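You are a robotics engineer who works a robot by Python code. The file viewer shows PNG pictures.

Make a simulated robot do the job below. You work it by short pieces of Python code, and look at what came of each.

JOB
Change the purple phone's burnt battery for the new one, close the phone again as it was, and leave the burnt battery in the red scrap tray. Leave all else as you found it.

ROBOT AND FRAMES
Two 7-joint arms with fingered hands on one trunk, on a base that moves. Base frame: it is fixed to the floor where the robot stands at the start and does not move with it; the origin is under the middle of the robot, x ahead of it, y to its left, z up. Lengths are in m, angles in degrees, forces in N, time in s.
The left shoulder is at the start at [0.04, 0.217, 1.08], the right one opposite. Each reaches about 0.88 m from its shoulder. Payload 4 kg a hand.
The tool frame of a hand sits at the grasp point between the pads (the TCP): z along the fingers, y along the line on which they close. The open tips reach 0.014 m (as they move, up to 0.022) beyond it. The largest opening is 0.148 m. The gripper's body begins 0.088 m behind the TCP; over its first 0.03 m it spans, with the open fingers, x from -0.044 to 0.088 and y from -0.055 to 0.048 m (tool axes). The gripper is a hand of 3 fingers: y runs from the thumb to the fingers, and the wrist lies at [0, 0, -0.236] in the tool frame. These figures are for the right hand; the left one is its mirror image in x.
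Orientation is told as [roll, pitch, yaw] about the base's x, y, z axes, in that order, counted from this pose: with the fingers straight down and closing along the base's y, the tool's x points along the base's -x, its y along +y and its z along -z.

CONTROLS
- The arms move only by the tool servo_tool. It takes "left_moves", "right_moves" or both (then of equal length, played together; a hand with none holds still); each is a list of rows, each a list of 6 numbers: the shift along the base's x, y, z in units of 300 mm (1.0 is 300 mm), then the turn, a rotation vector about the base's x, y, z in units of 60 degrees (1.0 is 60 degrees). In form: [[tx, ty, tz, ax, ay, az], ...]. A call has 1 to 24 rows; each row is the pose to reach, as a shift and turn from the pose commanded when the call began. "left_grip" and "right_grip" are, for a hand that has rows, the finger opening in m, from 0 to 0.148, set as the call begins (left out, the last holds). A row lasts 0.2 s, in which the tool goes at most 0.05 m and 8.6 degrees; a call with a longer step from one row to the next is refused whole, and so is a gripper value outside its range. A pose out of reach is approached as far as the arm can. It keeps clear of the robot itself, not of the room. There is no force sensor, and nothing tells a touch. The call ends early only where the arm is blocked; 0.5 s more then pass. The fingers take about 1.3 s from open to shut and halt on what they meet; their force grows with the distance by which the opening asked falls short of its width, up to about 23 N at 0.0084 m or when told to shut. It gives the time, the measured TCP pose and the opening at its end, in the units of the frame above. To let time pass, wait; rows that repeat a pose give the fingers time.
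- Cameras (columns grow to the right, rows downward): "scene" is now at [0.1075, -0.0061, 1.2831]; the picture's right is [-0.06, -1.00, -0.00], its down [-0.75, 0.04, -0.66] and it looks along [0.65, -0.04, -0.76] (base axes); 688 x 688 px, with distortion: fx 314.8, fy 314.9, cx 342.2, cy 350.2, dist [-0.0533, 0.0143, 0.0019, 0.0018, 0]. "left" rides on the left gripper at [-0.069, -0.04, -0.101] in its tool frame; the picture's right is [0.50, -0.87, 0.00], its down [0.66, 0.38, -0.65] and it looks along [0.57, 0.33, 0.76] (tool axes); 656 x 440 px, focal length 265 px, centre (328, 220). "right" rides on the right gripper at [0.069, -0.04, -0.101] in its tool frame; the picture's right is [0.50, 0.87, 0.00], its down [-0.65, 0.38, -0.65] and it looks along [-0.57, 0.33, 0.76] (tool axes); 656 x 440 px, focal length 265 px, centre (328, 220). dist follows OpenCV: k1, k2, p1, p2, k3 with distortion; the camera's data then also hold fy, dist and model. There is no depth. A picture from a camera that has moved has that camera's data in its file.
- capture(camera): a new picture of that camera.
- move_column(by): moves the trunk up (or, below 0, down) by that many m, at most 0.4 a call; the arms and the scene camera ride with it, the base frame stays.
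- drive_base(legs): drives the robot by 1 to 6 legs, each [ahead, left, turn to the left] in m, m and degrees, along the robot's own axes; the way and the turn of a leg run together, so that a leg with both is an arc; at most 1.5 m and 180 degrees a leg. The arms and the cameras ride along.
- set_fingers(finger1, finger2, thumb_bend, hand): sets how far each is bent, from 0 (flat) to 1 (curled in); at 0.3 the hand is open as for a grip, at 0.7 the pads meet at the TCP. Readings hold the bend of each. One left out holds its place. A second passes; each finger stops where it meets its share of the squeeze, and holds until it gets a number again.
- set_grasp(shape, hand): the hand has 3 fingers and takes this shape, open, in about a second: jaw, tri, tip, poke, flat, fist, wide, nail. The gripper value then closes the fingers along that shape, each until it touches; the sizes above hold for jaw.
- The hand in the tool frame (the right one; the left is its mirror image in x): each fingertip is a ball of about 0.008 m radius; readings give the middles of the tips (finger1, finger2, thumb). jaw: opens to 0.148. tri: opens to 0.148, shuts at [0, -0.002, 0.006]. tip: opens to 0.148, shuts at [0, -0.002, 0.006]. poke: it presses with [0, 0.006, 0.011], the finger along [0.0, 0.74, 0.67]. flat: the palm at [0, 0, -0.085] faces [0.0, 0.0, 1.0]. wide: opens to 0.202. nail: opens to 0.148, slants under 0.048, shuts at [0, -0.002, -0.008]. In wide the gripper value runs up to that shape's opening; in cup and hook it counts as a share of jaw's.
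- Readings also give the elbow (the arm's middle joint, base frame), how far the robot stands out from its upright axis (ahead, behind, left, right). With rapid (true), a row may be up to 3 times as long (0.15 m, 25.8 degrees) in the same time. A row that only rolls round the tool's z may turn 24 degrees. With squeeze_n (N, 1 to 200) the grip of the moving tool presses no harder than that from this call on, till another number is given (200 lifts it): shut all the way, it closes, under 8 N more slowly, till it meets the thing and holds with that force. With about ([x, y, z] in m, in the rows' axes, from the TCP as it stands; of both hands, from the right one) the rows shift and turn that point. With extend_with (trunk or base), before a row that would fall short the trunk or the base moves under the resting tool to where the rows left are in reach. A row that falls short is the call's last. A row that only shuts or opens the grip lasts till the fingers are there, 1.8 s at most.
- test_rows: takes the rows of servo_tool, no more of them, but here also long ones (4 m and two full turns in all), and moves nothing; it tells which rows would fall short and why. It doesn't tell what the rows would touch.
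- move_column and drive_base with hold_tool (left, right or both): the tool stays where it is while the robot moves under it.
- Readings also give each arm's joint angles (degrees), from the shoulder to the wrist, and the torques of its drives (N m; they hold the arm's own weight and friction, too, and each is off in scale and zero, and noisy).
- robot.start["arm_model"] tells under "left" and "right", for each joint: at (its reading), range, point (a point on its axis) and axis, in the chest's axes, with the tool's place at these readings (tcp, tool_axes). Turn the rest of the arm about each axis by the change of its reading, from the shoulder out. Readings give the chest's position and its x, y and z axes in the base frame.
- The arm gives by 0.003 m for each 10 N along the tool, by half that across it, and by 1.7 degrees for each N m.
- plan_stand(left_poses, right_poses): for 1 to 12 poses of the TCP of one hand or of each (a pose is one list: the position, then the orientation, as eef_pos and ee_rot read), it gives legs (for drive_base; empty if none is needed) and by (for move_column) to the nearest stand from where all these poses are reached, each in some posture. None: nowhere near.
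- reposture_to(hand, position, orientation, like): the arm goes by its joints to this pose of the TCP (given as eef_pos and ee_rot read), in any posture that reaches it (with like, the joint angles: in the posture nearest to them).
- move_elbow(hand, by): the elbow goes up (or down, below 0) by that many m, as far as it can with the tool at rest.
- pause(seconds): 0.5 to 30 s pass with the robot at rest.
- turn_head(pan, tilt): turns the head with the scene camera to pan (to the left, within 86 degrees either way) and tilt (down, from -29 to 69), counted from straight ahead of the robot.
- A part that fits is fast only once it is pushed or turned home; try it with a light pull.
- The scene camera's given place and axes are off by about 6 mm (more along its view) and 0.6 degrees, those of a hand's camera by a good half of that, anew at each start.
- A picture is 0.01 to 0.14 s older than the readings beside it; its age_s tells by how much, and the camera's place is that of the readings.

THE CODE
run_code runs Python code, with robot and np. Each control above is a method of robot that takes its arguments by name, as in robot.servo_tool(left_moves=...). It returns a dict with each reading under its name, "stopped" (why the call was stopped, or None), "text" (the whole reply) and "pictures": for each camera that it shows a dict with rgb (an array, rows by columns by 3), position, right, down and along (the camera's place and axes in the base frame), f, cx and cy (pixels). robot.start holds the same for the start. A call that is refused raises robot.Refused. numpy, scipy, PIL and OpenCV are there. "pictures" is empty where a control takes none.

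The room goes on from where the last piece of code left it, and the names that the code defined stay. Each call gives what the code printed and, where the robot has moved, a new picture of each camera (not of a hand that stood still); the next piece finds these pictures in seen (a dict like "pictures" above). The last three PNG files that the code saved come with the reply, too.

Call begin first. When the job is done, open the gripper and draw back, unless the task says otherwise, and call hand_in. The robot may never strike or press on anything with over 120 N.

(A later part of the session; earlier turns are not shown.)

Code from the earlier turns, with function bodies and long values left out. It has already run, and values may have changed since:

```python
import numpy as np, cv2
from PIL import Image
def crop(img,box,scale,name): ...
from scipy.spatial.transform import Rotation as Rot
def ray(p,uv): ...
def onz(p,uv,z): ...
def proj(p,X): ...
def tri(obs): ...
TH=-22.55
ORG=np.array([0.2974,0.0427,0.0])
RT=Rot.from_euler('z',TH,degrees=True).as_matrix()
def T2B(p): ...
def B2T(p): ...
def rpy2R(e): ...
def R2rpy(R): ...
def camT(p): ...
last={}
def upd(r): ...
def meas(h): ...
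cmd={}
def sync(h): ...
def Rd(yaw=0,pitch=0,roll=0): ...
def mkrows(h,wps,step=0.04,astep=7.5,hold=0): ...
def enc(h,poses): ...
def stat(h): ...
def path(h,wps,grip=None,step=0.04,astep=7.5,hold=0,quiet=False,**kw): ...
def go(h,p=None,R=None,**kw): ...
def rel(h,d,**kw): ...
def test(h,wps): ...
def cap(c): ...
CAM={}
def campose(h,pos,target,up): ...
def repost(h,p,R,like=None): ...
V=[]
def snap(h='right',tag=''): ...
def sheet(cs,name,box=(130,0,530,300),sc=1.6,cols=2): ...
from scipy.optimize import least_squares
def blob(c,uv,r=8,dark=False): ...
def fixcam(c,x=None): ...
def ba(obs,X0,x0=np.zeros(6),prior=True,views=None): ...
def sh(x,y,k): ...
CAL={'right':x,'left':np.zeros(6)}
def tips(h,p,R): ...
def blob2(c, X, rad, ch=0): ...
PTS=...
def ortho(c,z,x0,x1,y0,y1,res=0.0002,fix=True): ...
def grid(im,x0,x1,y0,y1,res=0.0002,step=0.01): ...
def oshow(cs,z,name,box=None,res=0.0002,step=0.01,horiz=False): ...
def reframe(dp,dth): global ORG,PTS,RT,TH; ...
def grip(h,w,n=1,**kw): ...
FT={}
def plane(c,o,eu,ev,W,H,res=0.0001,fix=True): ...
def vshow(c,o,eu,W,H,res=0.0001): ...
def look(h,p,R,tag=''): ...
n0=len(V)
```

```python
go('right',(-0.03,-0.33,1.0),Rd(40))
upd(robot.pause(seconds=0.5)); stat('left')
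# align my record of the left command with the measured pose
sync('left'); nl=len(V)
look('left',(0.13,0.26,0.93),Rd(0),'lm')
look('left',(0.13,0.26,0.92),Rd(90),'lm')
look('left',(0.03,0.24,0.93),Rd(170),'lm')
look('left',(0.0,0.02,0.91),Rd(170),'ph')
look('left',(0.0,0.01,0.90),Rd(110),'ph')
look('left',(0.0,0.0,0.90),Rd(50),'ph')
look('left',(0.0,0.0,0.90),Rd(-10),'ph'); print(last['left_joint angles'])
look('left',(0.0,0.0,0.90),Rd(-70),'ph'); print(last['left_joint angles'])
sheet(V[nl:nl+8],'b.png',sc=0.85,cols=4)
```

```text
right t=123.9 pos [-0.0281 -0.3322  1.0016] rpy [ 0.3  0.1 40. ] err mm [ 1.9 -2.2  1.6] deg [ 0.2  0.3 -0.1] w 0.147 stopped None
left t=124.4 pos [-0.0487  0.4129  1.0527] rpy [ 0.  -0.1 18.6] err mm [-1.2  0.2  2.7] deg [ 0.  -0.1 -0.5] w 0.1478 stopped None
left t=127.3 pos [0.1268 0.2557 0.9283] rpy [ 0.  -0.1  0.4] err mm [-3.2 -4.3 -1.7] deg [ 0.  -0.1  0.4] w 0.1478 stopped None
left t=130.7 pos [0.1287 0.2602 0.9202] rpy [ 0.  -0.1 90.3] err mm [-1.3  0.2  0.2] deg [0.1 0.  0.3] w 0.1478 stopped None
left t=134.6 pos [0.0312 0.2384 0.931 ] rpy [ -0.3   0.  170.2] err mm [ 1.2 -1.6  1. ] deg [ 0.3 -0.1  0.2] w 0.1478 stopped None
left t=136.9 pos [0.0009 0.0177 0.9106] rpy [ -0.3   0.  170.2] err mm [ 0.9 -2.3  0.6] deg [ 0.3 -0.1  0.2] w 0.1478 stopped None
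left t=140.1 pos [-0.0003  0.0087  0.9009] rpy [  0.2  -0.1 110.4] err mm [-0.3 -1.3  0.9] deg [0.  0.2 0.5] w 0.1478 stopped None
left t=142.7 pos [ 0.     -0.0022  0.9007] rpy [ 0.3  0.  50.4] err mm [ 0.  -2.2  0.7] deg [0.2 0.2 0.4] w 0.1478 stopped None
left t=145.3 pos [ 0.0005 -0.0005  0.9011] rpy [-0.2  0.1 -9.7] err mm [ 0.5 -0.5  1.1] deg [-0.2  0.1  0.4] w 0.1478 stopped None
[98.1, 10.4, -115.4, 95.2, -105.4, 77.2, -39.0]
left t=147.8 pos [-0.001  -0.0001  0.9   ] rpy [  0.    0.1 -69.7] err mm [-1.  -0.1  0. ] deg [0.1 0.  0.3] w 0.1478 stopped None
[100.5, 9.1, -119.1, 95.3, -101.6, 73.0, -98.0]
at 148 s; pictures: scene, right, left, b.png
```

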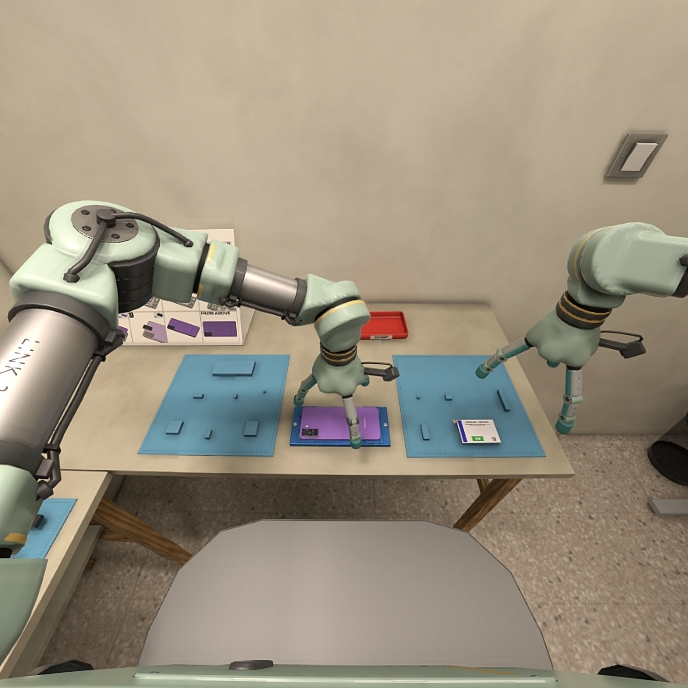

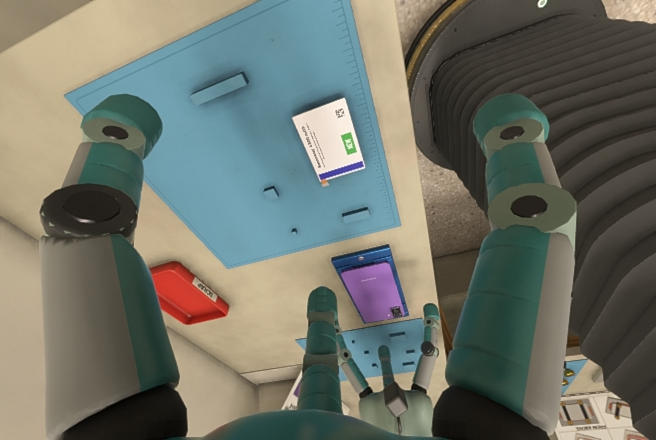

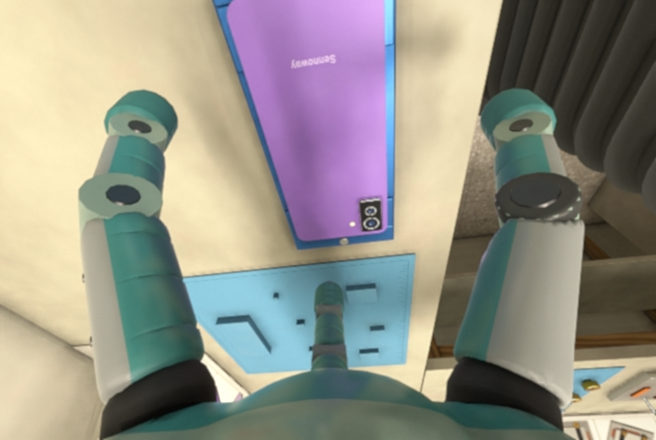

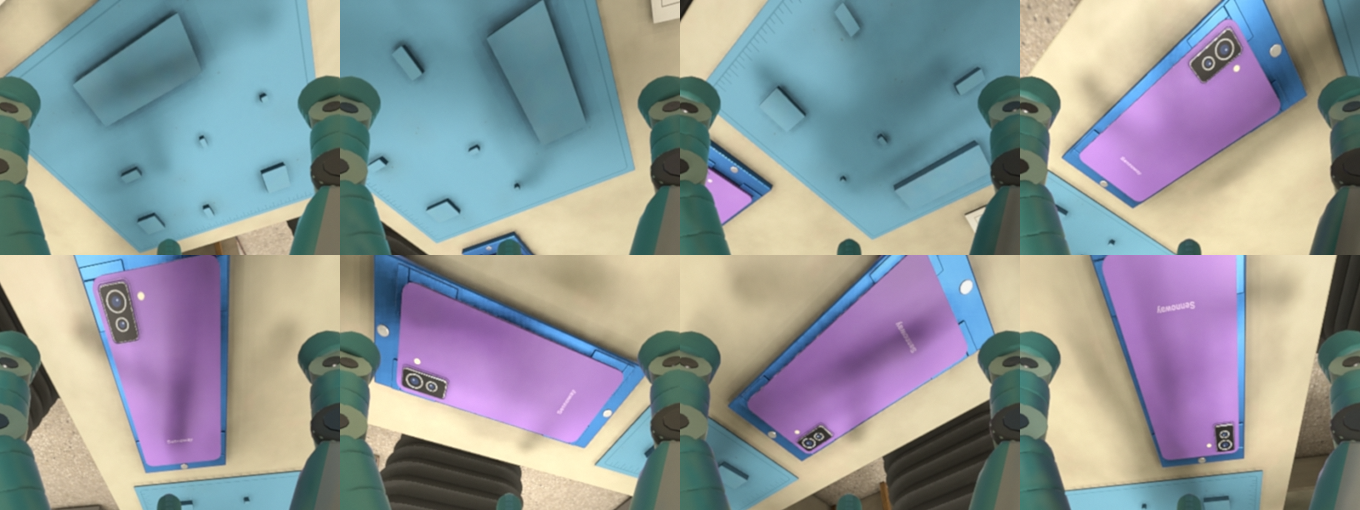

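```python
def patch(c,X,hx,hy,res=0.00015):
    im=plane(c,np.array(X)+[hx,hy,0],(0,-1,0),(-1,0,0),2*hy,2*hx,res)
    return im
def visible(c,X,hx,hy):
    uv=proj(fixcam(c),[np.array(X)+[a*hx,b*hy,0] for a in(-1,1) for b in(-1,1)])
    if not((np.array(X)-c['position'])@c['along']>0.05): return False
    if uv[:,1].min()<1 or uv[:,1].max()>285: return False
    lo=np.where(uv[:,1]>85,175,1); hi=np.where(uv[:,1]>85,470,654)
    return bool((uv[:,0]>lo).all() and (uv[:,0]<hi).all())
def feat(im,ch):
    g=im[...,ch].astype(np.float32); return cv2.GaussianBlur(g,(0,0),2.5)-cv2.GaussianBlur(g,(0,0),25)
def match(tpl,im):
    m=cv2.matchTemplate(im,tpl,cv2.TM_CCOEFF_NORMED); _,s_,_,(u,v)=cv2.minMaxLoc(m)
    if not(0<u<m.shape[1]-1 and 0<v<m.shape[0]-1): return None,0
    du=0.5*(m[v,u-1]-m[v,u+1])/(m[v,u-1]-2*m[v,u]+m[v,u+1]); dv=0.5*(m[v-1,u]-m[v+1,u])/(m[v-1,u]-2*m[v,u]+m[v+1,u])
    return np.array([u+du-(m.shape[1]-1)/2,v+dv-(m.shape[0]-1)/2]),s_
FE=[dict(X=PTS[0].copy(),h=(.0055,.0048),ch=0,ref=1),dict(X=PTS[1].copy(),h=(.0055,.0048),ch=0,ref=5),dict(X=PTS[2].copy(),h=(.004,.004),ch=1,ref=5),
    dict(X=np.array([0,-0.051,0.839]),h=(.015,.005),ch=1,ref=1),dict(X=np.array([-0.0255,0.063,0.8415]),h=(.0075,.014),ch=1,ref=5),
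    dict(X=np.array([-0.041,-0.283,0.832]),h=(.007,.014),ch=0,ref=n0+3),dict(X=np.array([-0.0415,-0.3175,0.832]),h=(.006,.007),ch=0,ref=n0+3),dict(X=np.array([-0.003,-0.29,0.832]),h=(.006,.03),ch=0,ref=n0+1)]
def jointba(obs):
    nv=len(V)
    def f(z):
        X=z[12:].reshape(-1,3); cs={}; res=[]
        for i,j,uv in obs:
            if i not in cs: cs[i]=fixcam(V[i],z[:6] if V[i]['hand']=='right' else z[6:12])
            res+=list(proj(cs[i],X[j])[0]-uv)
        for k in(0,6): res+=list(z[k:k+3]/0.003*0.4)+list(z[k+3:k+6]/np.radians(0.35)*0.4)
        return np.array(res)
    o=least_squares(f,np.r_[CAL['right'],CAL['left'],np.ravel([e['X'] for e in FE])],x_scale=0.001,loss='soft_l1',f_scale=0.6)
    CAL['right'],CAL['left']=o.x[:6],o.x[6:12]
    for e,X in zip(FE,o.x[12:].reshape(-1,3)): e['X']=X
    r=f(o.x)[:-12].reshape(-1,2)
    cov=np.linalg.inv(o.jac.T@o.jac)*0.4**2
    for h in CAL: print(h,CAL[h][:3]*1000,np.degrees(CAL[h][3:]))
    print('n',len(obs),'rms',np.sqrt((r**2).mean()),'sd',np.sqrt(np.diag(cov))[:6]*1000); return r
for it,mg in enumerate((0.007,0.004,0.002)):
    obs=[]
    for j,e in enumerate(FE):
        hx,hy=e['h']; tpl=feat(patch(V[e['ref']],e['X'],hx+mg,hy+mg),e['ch']); k=int(round(mg/0.00015)); tpl=tpl[k:-k,k:-k]
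        for i,c in enumerate(V):
            if not visible(c,e['X'],hx,hy): continue
            if np.linalg.norm(c['position']-e['X'])>0.3: continue
            d,s_=match(tpl,feat(patch(c,e['X'],hx+mg,hy+mg),e['ch']))
            if d is not None and s_>0.7:
                obs.append((i,j,proj(fixcam(c),e['X']+np.array([-d[1],-d[0],0])*0.00015)[0]))
    r=jointba(obs)
for e in FE: print(e['X'])
for i in range(len(V)):
    rr=np.array([a for o,a in zip(obs,r) if o[0]==i])
    if len(rr): print(i,V[i]['hand'],len(rr),np.round(rr.mean(0),2),np.round(rr.std(0),2))
```

```text
right [ 3.2659 -5.0522  0.7408] [-0.6487  0.5295 -0.6624]
left [-1.4601  2.1097 -2.1536] [ 0.4788  0.4807 -0.4052]
n 76 rms 0.6917071115428871 sd [0.3125 0.4894 0.5129 1.9243 1.6301 1.9563]
right [ 3.273  -5.0987  0.9254] [-0.6253  0.501  -0.5311]
left [-1.3833  1.7671 -1.9718] [ 0.4174  0.4326 -0.2849]
n 78 rms 0.7015875603249412 sd [0.3141 0.451  0.4951 1.8469 1.5975 1.8636]
right [ 3.4012 -5.234   1.4195] [-0.6349  0.4835 -0.5268]
left [-1.2796  1.488  -1.6123] [ 0.3465  0.4104 -0.3356]
n 69 rms 0.5582658460873363 sd [0.3344 0.4794 0.5404 1.9317 1.7247 2.0999]
[-0.0018 -0.0996  0.8298]
[0.     0.0973 0.8294]
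[-0.0099  0.0677  0.8377]
[-0.0011 -0.054   0.8377]
[-0.0259  0.062   0.8399]
[-0.0423 -0.283   0.8337]
[-0.043  -0.3171  0.8336]
[-0.0067 -0.2894  0.8311]
0 right 4 [ 0.53 -0.95] [0.18 0.21]
1 right 5 [-0.6  -0.66] [0.73 0.41]
2 right 4 [ 0.45 -0.02] [0.09 0.04]
3 right 4 [-0.    0.04] [0.17 0.45]
4 right 4 [-0.44 -0.06] [0.24 0.14]
5 right 5 [0.21 0.55] [0.12 0.19]
6 right 5 [-0.21  0.5 ] [0.14 0.15]
7 right 3 [0.92 0.19] [0.27 0.26]
8 right 2 [-0.15 -0.28] [0.41 0.2 ]
9 right 3 [-0.17  0.18] [0.05 0.19]
10 right 2 [-0.15 -0.01] [0.02 0.04]
11 right 1 [-0.45 -0.04] [0. 0.]
12 right 2 [0.05 0.08] [0.05 0.  ]
13 right 2 [-0.12 -0.04] [0.05 0.03]
14 right 1 [-0.46 -0.08] [0. 0.]
17 left 1 [-0.68 -1.4 ] [0. 0.]
18 left 5 [0.61 0.42] [0.3  0.22]
19 left 3 [ 0.36 -0.38] [0.09 0.09]
20 left 4 [-0.3   0.57] [0.53 0.25]
21 left 5 [-0.24 -0.82] [0.85 0.38]
22 left 4 [-0.55  0.17] [0.2  0.17]
at 148 s; pictures: none, as the robot has not moved
```

```python
def drawtips(c,ft,sc=2,box=(0,0,656,330)):
    q=fixcam(c); h=c['hand']
    A=np.stack([c['right'],c['down'],c['along']],1); R=A@CAM[h][1].T; p=c['position']-R@CAM[h][0]
    im=cv2.resize(c['rgb'],None,fx=sc,fy=sc,interpolation=cv2.INTER_CUBIC)
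    for t in ft:
        X=p+R@np.array(t); uv=proj(q,X)[0]; d=(X-q['position'])
        a=np.linspace(0,2*np.pi,40); e1=np.cross(d,[1,0,0.3]); e1/=np.linalg.norm(e1); e2=np.cross(d,e1); e2/=np.linalg.norm(e2)
        ring=proj(q,X+0.008*(np.outer(np.cos(a),e1)+np.outer(np.sin(a),e2)))
        cv2.polylines(im,[np.round((ring+.5)*sc-.5).astype(np.int32)],True,(255,255,0),1)
    return im[box[1]*sc:box[3]*sc,box[0]*sc:box[2]*sc]
for h in CAM:
    vs=[c for c in V if c['hand']==h]
    CAM[h]=(np.mean([c['tR'].T@(c['position']-c['tp']) for c in vs],0),Rot.from_matrix([c['tR'].T@np.stack([c['right'],c['down'],c['along']],1) for c in vs]).mean().as_matrix()); print(CAM[h][0])
ft=[[0.071,0.041,0.006],[-0.071,0.041,0.006],[0,-0.082,0.006]]
Image.fromarray(np.vstack([drawtips(V[1],ft),drawtips(V[-1],ft)])).save('a.png')
oshow([V[nl],V[nl+1]],0.829,'b.png',box=(-0.08,0.22,0.11,0.42),res=0.0005,step=0.02,horiz=True)
oshow([V[1],V[20]],0.8377,'c.png')
```

```text
[-0.0691 -0.0394 -0.1016]
[ 0.0686 -0.0394 -0.1005]
at 148 s; pictures: a.png, b.png, c.png
```

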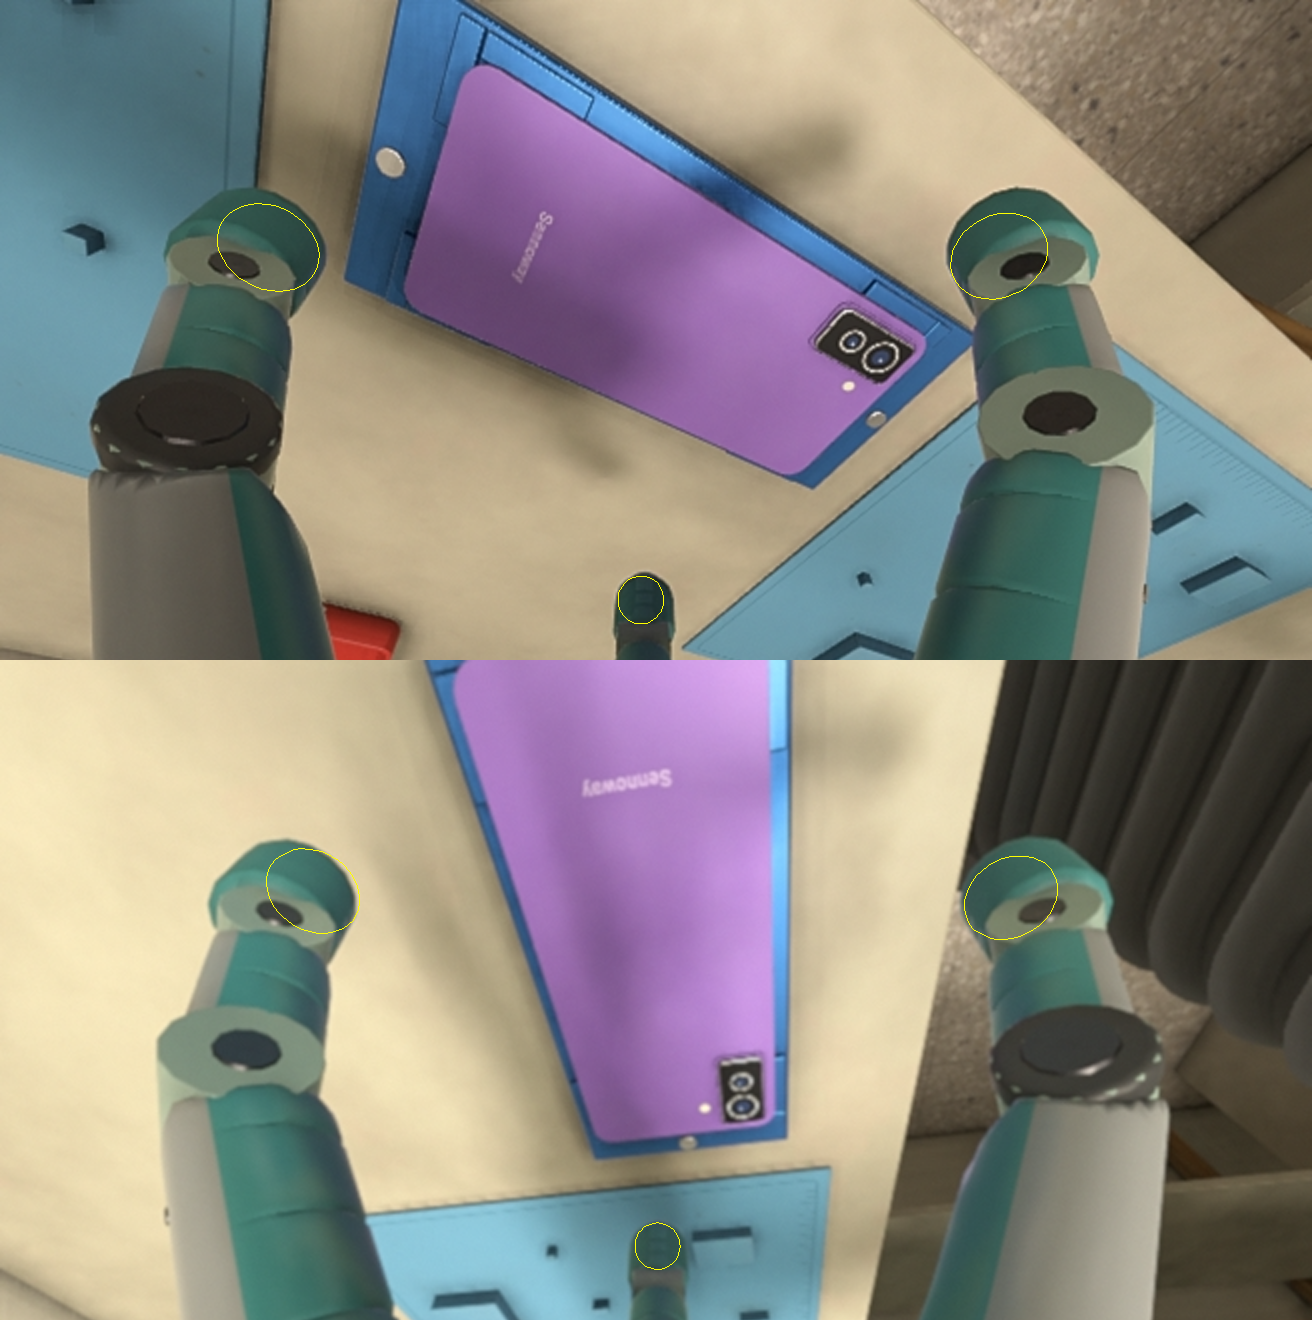

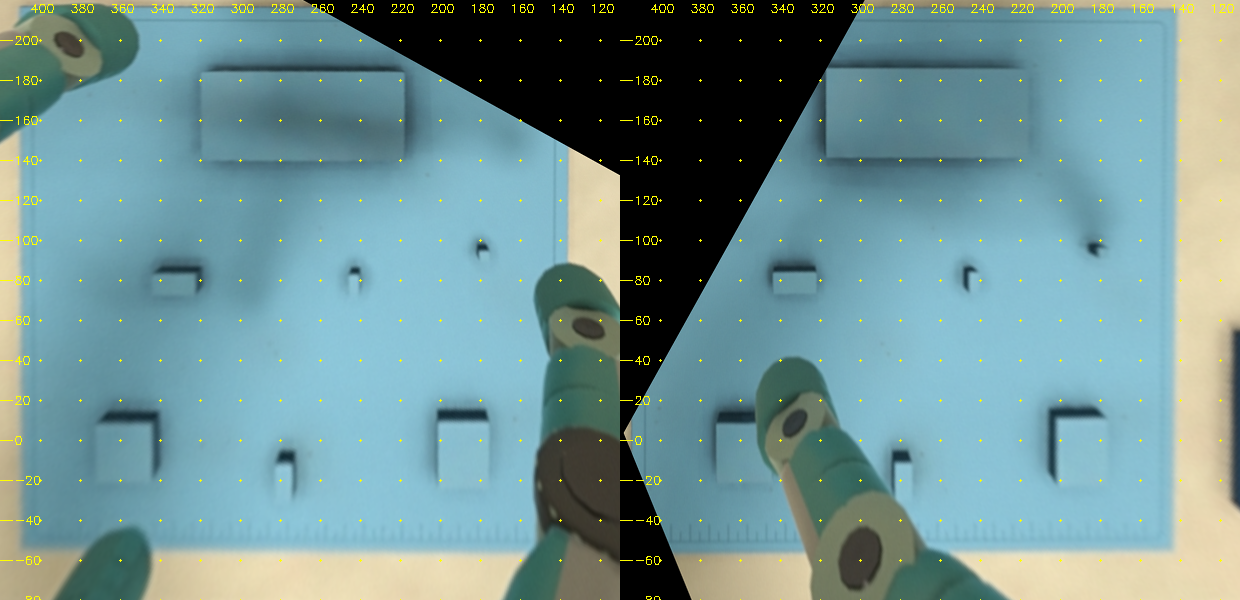

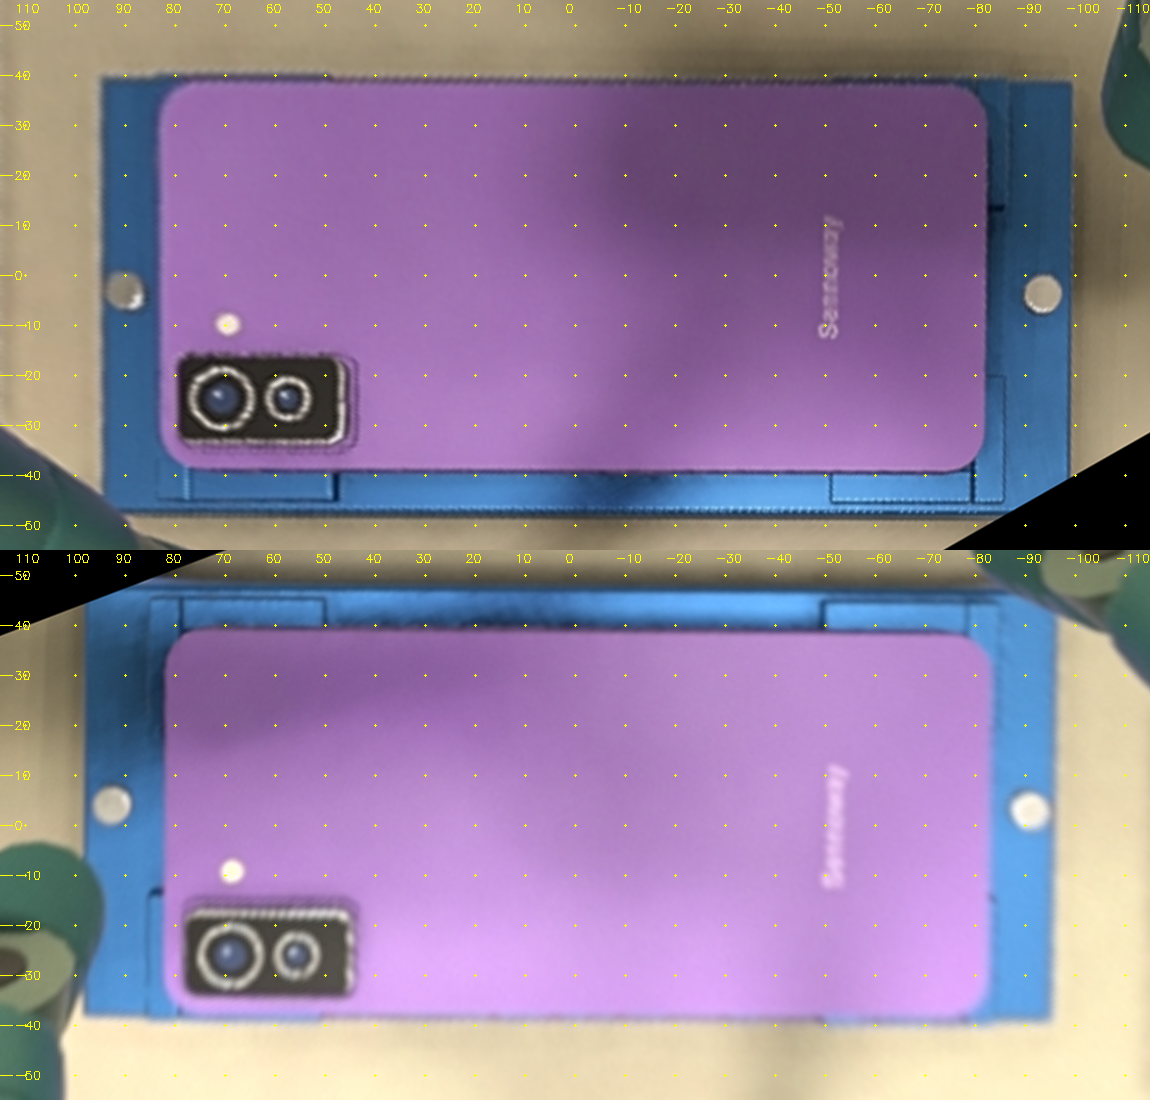

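```python
def toolcam(h,rgb):
    c=dict(position=CAM[h][0],right=CAM[h][1][:,0],down=CAM[h][1][:,1],along=CAM[h][1][:,2],f=265.2,cx=328.,cy=220.,rgb=rgb,hand=h); return c
def profile(h,rgb,ft,r0=-0.005,W=0.085):
    c=toolcam(h,rgb); ims=[]
    for k,e in((2,np.array([0,-1,0.])),(0,np.array([0.866 if h=='right' else -0.866,0.5,0]))):
        im=plane(c,e*r0+[0,0,-0.04],e,(0,0,1),W,0.065,0.00015)
        t=np.array(ft[k]); cv2.circle(im,(int((t@e-r0)/0.00015),int((t[2]+0.04)/0.00015)),int(0.008/0.00015),(255,255,0),1)
        for z in(-0.01,0,0.01,0.02): cv2.line(im,(0,int((z+0.04)/0.00015)),(im.shape[1],int((z+0.04)/0.00015)),(255,255,255),1)
        ims.append(im)
    return np.hstack(ims)
Image.fromarray(np.vstack([profile('right',FT[s_,w,'im'][0],FT[s_,w]) for s_,w in(('jaw',0.1),('jaw',0.04),('nail',0.04))])).save('a.png')
```

```text
at 148 s; pictures: a.png
```

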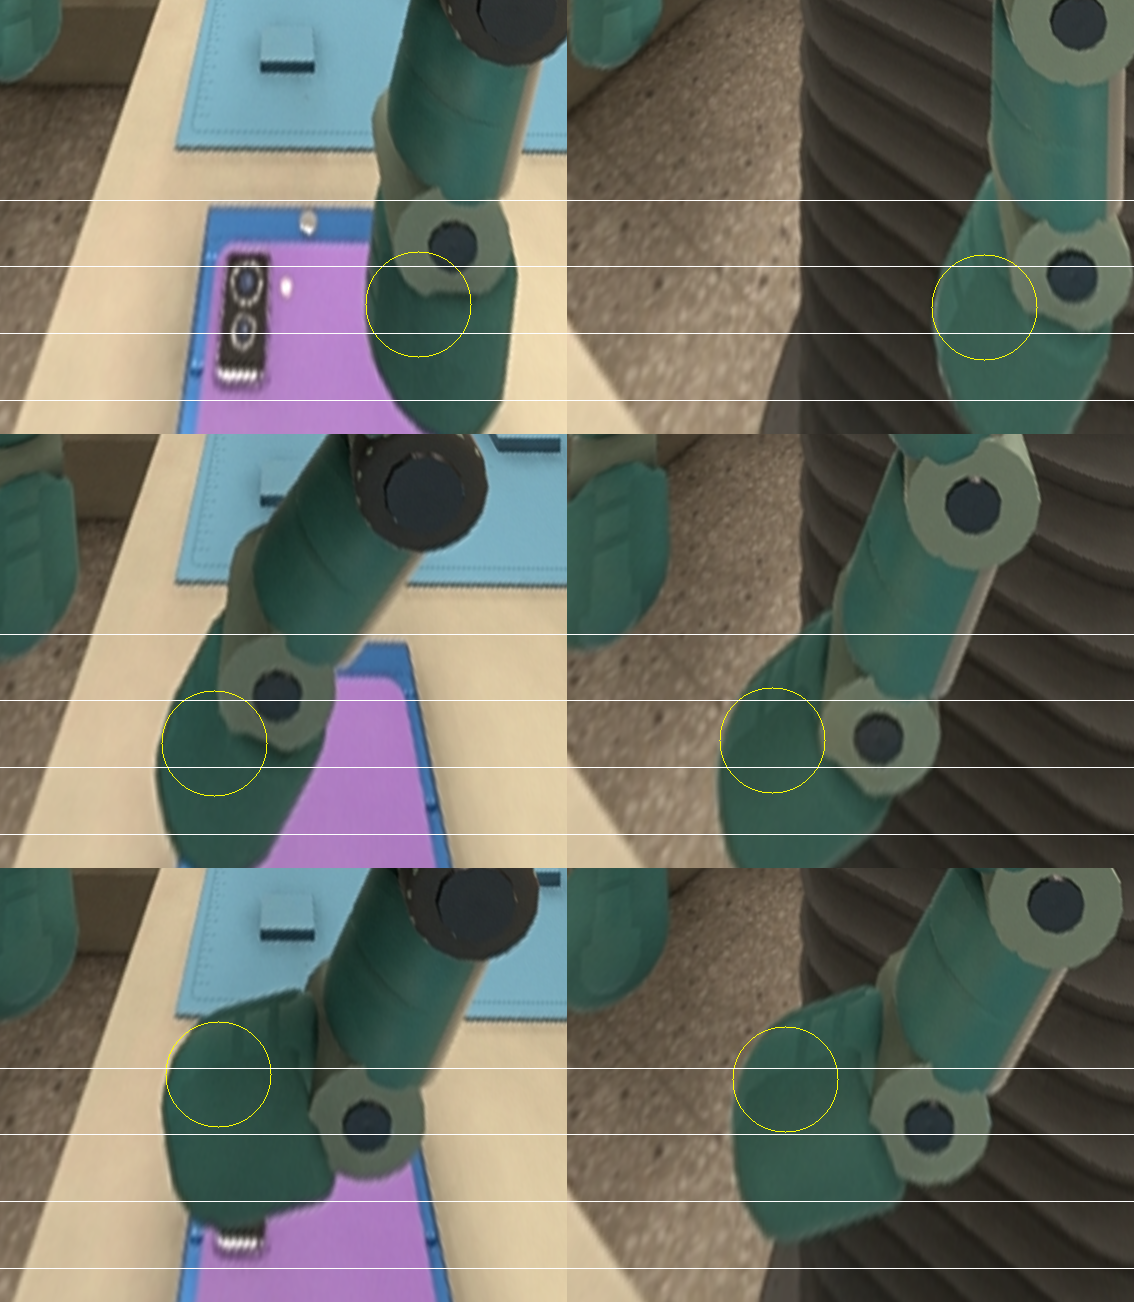

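```python
def fing(h,f1=None,f2=None,t=None):
    a={k:float(v) for k,v in dict(finger1=f1,finger2=f2,thumb_bend=t).items() if v is not None}
    upd(robot.set_fingers(hand=h,**a)); ft=np.array(last[h+'_fingertips'])
    print('bend',last[h+'_bend'],'r',np.round(np.hypot(ft[:,0],ft[:,1])*1000,1),'z',np.round(ft[:,2]*1000,1),last['stopped'])
def wt(h):
    p,R=meas(h); return tips(h,p,R)
def wait(t=0.5): upd(robot.pause(seconds=t))
path('left',[((0,0.0,0.92),Rd(0)),((-0.022,0,0.90),Rd(90))])
fing('left',0.43,0.43,0.35); print(wt('left'))
Image.fromarray(np.vstack([vshow(V[7],(-0.06,-0.0825,0.85),(1,0,0),0.12,0.034),vshow(V[8],(-0.0385,0.03,0.85),(0,-1,0),0.12,0.034)])).save('a.png')
pb,Rb=campose('right',np.array([-0.02,-0.31,0.895]),np.array([0,0.0,0.895]),[0,0,-1])
print(pb,R2rpy(Rb),tips('right',pb,Rb))
test('right',[(pb+[0,0,0.05],Rb),(pb,Rb)])
```

```text
left t=152.8 pos [-0.0226 -0.0001  0.9025] rpy [-0.  -0.2 90.4] err mm [-0.6 -0.1  2.5] deg [0.2 0.  0.4] w 0.1478 stopped None
bend [0.41, 0.41, 0.36] r [60.8 61.8 73.6] z [7.2 7.2 5.4] None
[[-0.0541  0.0522  0.8953]
 [-0.0536 -0.0536  0.895 ]
 [ 0.0507  0.0007  0.8968]]
[-0.0116 -0.1824  0.8891] [ 30.0271 -40.9432  44.8895] [[-0.0835 -0.2004  0.8538]
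 [-0.008  -0.1244  0.9467]
 [ 0.0578 -0.2098  0.8533]]
every row is in reach
right fingertips at the last pose, as now bent (base frame): [[0.585, -0.286, 0.854], [0.684, -0.244, 0.947], [0.714, -0.348, 0.854]]
at 154 s; pictures: scene, left, a.png
```

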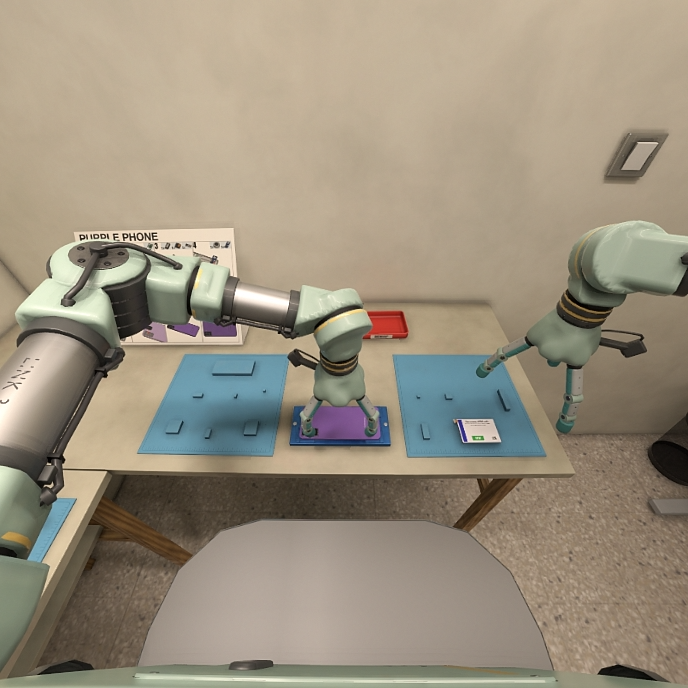

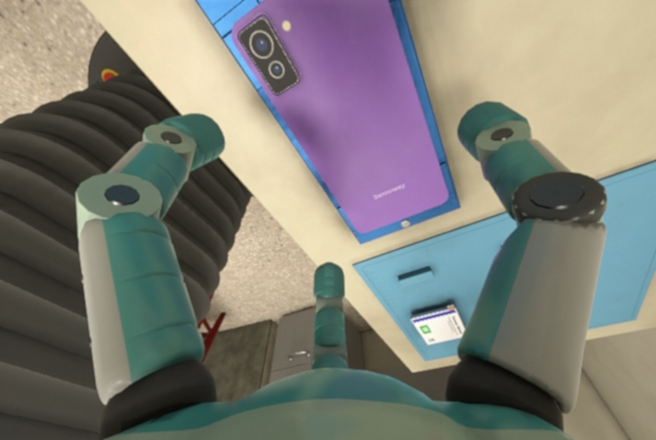

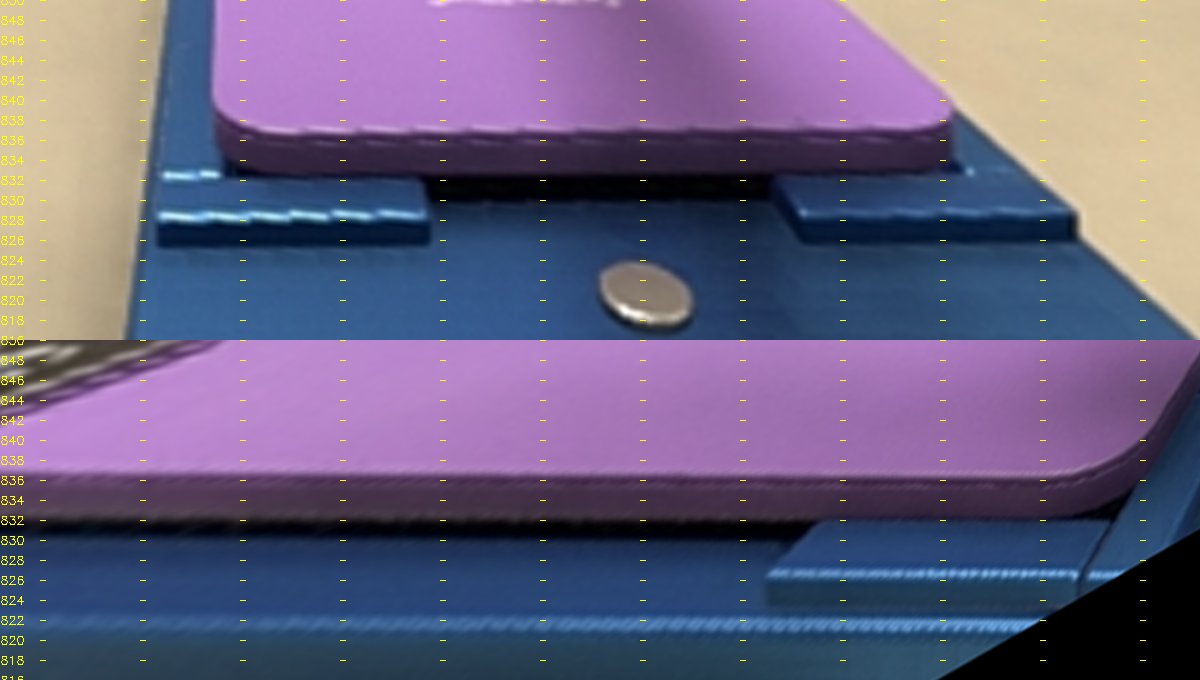

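```python
pb=pb+[0,0.025,0]
path('right',[(pb+[0,0,0.06],Rb),(pb,Rb)])
wait(); stat('left'); print(wt('left'),last['left_bend'])
go('left',(-0.022,0,0.86),Rd(89.6),step=0.02); wait(); stat('left'); print(wt('left'))
def side(c,name,box=(200,250,460,400),sc=5): crop(c['rgb'][::-1,::-1].copy(),box,sc,name)
c=snap('right'); side(c,'a.png',box=(200,180,460,340))
```

```text
right t=157.1 pos [-0.0118 -0.158   0.8884] rpy [ 30.4 -40.9  44.6] err mm [-0.1 -0.6 -0.7] deg [0.2 0.2 0. ] w 0.147 stopped None
left t=157.6 pos [-0.023  -0.0001  0.9023] rpy [ 0.1 -0.2 90.4] err mm [-1.  -0.1  2.3] deg [0.2 0.1 0.5] w 0.0995 stopped None
[[-0.0529  0.0507  0.8967]
 [-0.0514 -0.0513  0.896 ]
 [ 0.0512  0.0004  0.8965]] [0.43, 0.43, 0.37]
left t=158.5 pos [-0.0225 -0.0007  0.8599] rpy [ 0.   0.1 90. ] err mm [-0.5 -0.7 -0.1] deg [-0.1  0.   0.3] w 0.0995 stopped None
left t=159.0 pos [-0.0226 -0.001   0.8601] rpy [-0.1  0.  90. ] err mm [-0.6 -1.   0.1] deg [-0.  -0.1  0.3] w 0.0995 stopped None
[[-0.0521  0.0501  0.8542]
 [-0.0515 -0.052   0.8538]
 [ 0.0516 -0.0011  0.8545]]
at 159 s; pictures: scene, right, left, a.png
```

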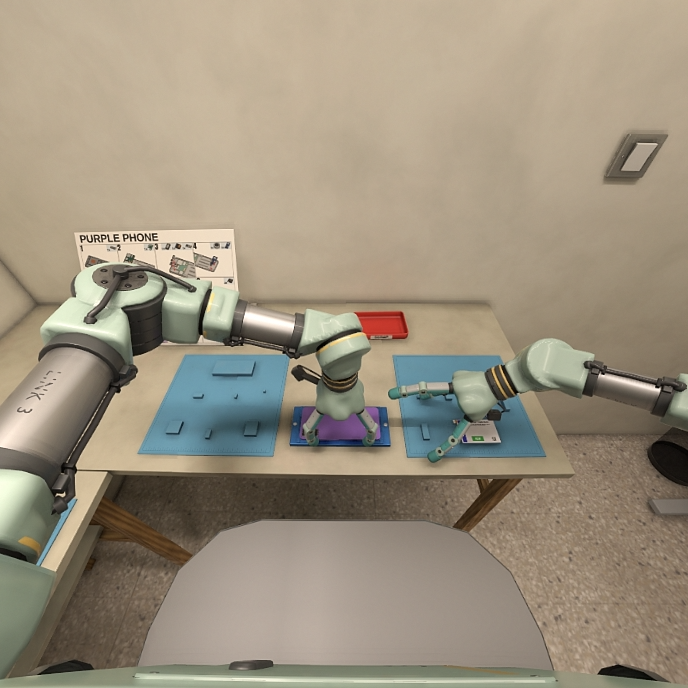

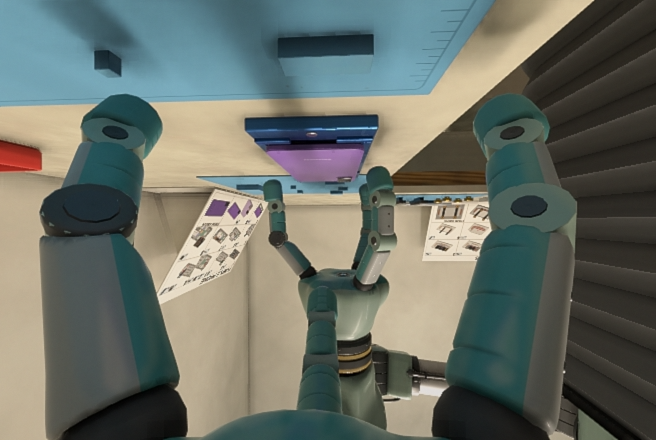

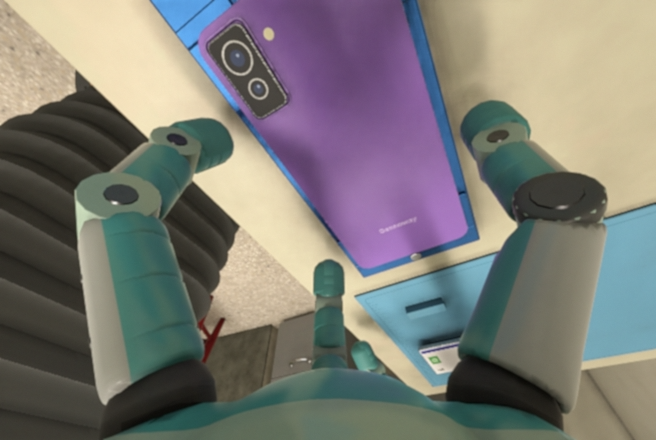

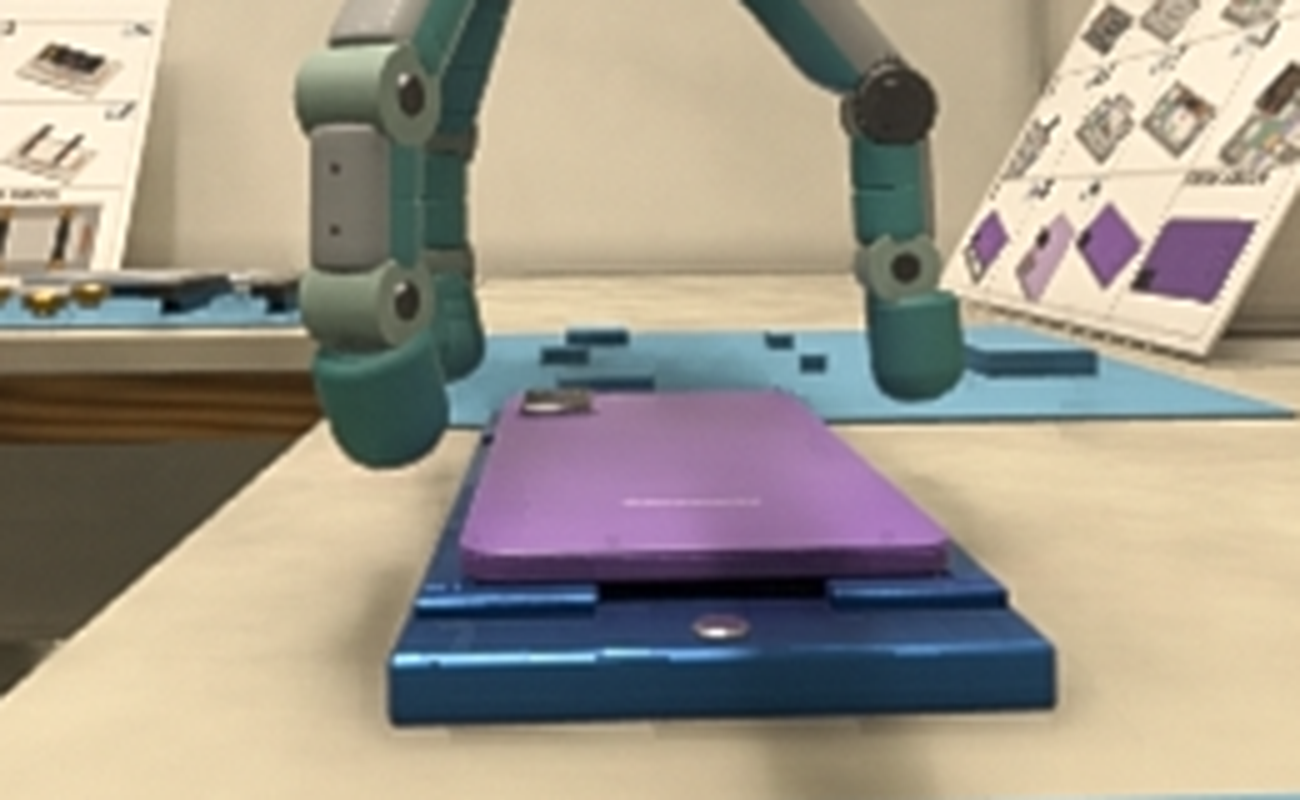

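```python
R=Rd(89.4)
go('left',(-0.0215,0.0007,0.848),R,step=0.006); 
go('left',(-0.0215,0.0007,0.8435),R,step=0.003); wait(); stat('left'); print(wt('left'))
fing('left',0.46,0.46,0.37); wait(); print(wt('left')); stat('left')
fing('left',0.54,0.54,0.43); wait(1); print(wt('left'),last['left_bend']); stat('left')
c=snap('right'); side(c,'a.png',box=(200,180,460,340))
```

```text
left t=160.0 pos [-0.021  -0.0011  0.8486] rpy [-0.1 -0.1 90. ] err mm [ 0.5 -1.8  0.6] deg [ 0.1 -0.1  0.5] w 0.0995 stopped None
left t=161.0 pos [-0.0218 -0.0015  0.8436] rpy [-0.1  0.  90. ] err mm [-0.3 -2.2  0.1] deg [-0.  -0.1  0.5] w 0.0995 stopped None
left t=161.5 pos [-0.022  -0.0015  0.8435] rpy [-0.1  0.  90. ] err mm [-0.5 -2.2  0. ] deg [-0.  -0.1  0.5] w 0.0996 stopped None
[[-0.0515  0.0496  0.8376]
 [-0.0501 -0.0507  0.8387]
 [ 0.0522 -0.0016  0.8379]]
bend [0.46, 0.44, 0.37] r [52.3 57.  75.1] z [6.  5.3 5.4] None
[[-0.0488  0.0429  0.8383]
 [-0.0505 -0.0446  0.8379]
 [ 0.0466 -0.0034  0.8384]]
left t=163.4 pos [-0.0231 -0.0027  0.8443] rpy [ 0.1  0.1 89.6] err mm [-1.6 -3.4  0.8] deg [-0.1  0.1  0.1] w 0.0909 stopped None
bend [0.49, 0.49, 0.44] r [47.2 47.9 63. ] z [7.1 7.1 4.6] None
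[[-0.0479  0.0366  0.8359]
 [-0.0504 -0.0397  0.8358]
 [ 0.0423 -0.0032  0.8382]] [0.49, 0.49, 0.44]
left t=165.3 pos [-0.0207 -0.002   0.8429] rpy [ 0.1 -0.1 89.8] err mm [ 0.8 -2.7 -0.6] deg [0.1 0.1 0.4] w 0.0841 stopped None
at 165 s; pictures: scene, left, a.png
```

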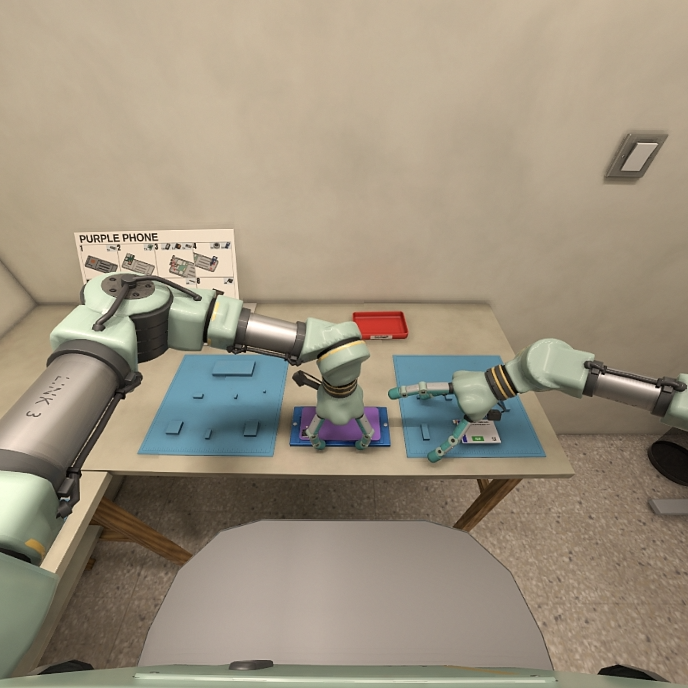

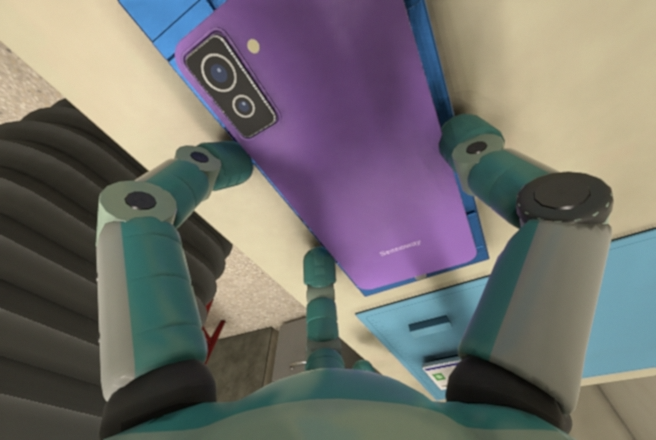

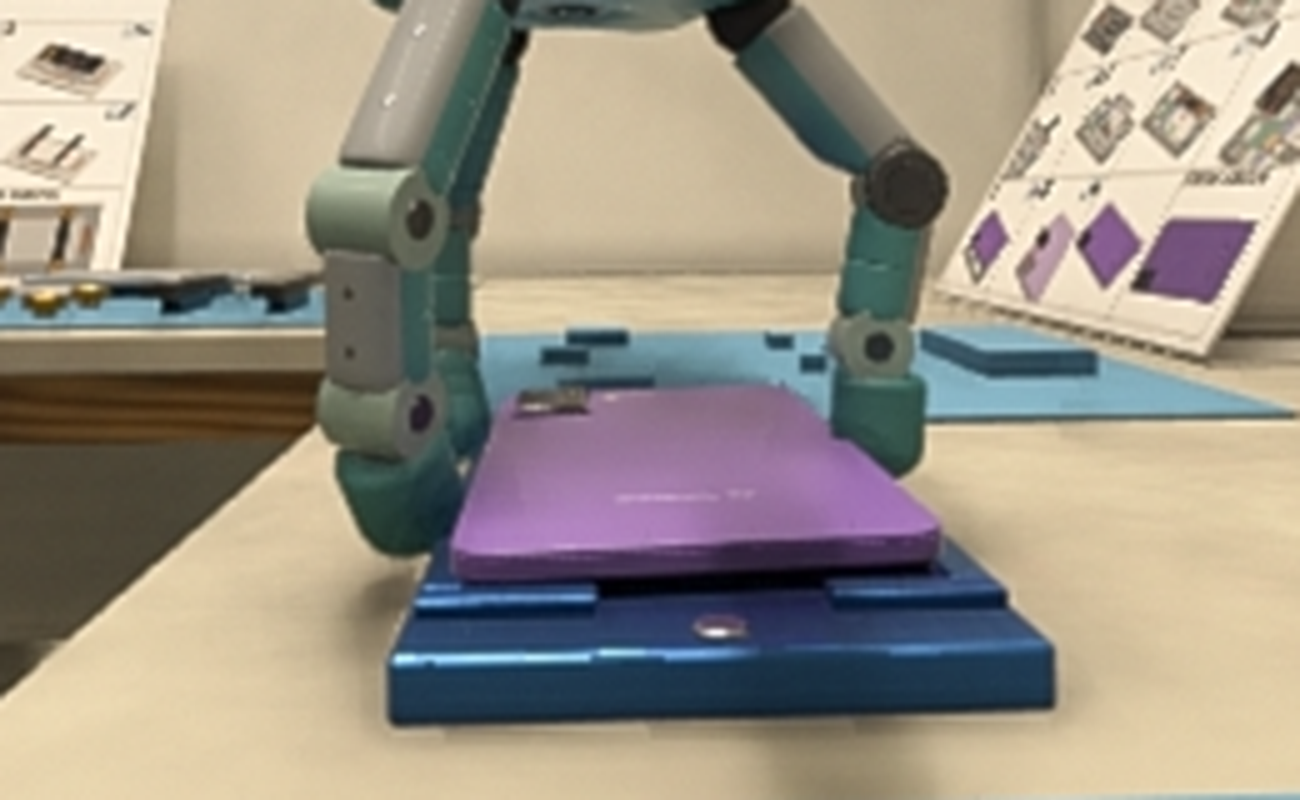

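```python
ims=[]
for dz in(0.003,0.004,0.008):
    rel('left',(0,0,dz),step=0.002); print(wt('left'),last['left_bend'])
    c=cap('right'); ims.append(cv2.resize(c['rgb'][::-1,::-1][240:330,250:430].copy(),None,fx=5,fy=5,interpolation=cv2.INTER_CUBIC))
Image.fromarray(np.vstack(ims)).save('a.png')
```

```text
left t=165.8 pos [-0.0207 -0.0017  0.843 ] rpy [ 0.1 -0.1 89.8] err mm [ 0.8 -2.4 -3.5] deg [0.1 0.1 0.4] w 0.0841 stopped None
[[-0.0479  0.0369  0.836 ]
 [-0.0504 -0.0394  0.8359]
 [ 0.0423 -0.0029  0.8383]] [0.49, 0.49, 0.44]
left t=166.8 pos [-0.0205 -0.0011  0.8507] rpy [-0.1 -0.2 89.7] err mm [ 1.  -1.8  0.2] deg [ 0.2 -0.1  0.2] w 0.0804 stopped None
[[-0.0424  0.0391  0.8455]
 [-0.0432 -0.04    0.8446]
 [ 0.0432 -0.0012  0.8451]] [0.5, 0.5, 0.42]
left t=168.0 pos [-0.0227 -0.0002  0.8595] rpy [ 0.  -0.2 89.8] err mm [-1.2 -0.9  1. ] deg [ 0.2 -0.   0.3] w 0.0799 stopped None
[[-0.048   0.0394  0.8529]
 [-0.0477 -0.0391  0.8541]
 [ 0.0369 -0.0004  0.8528]] [0.49, 0.49, 0.45]
at 168 s; pictures: scene, left, a.png
```

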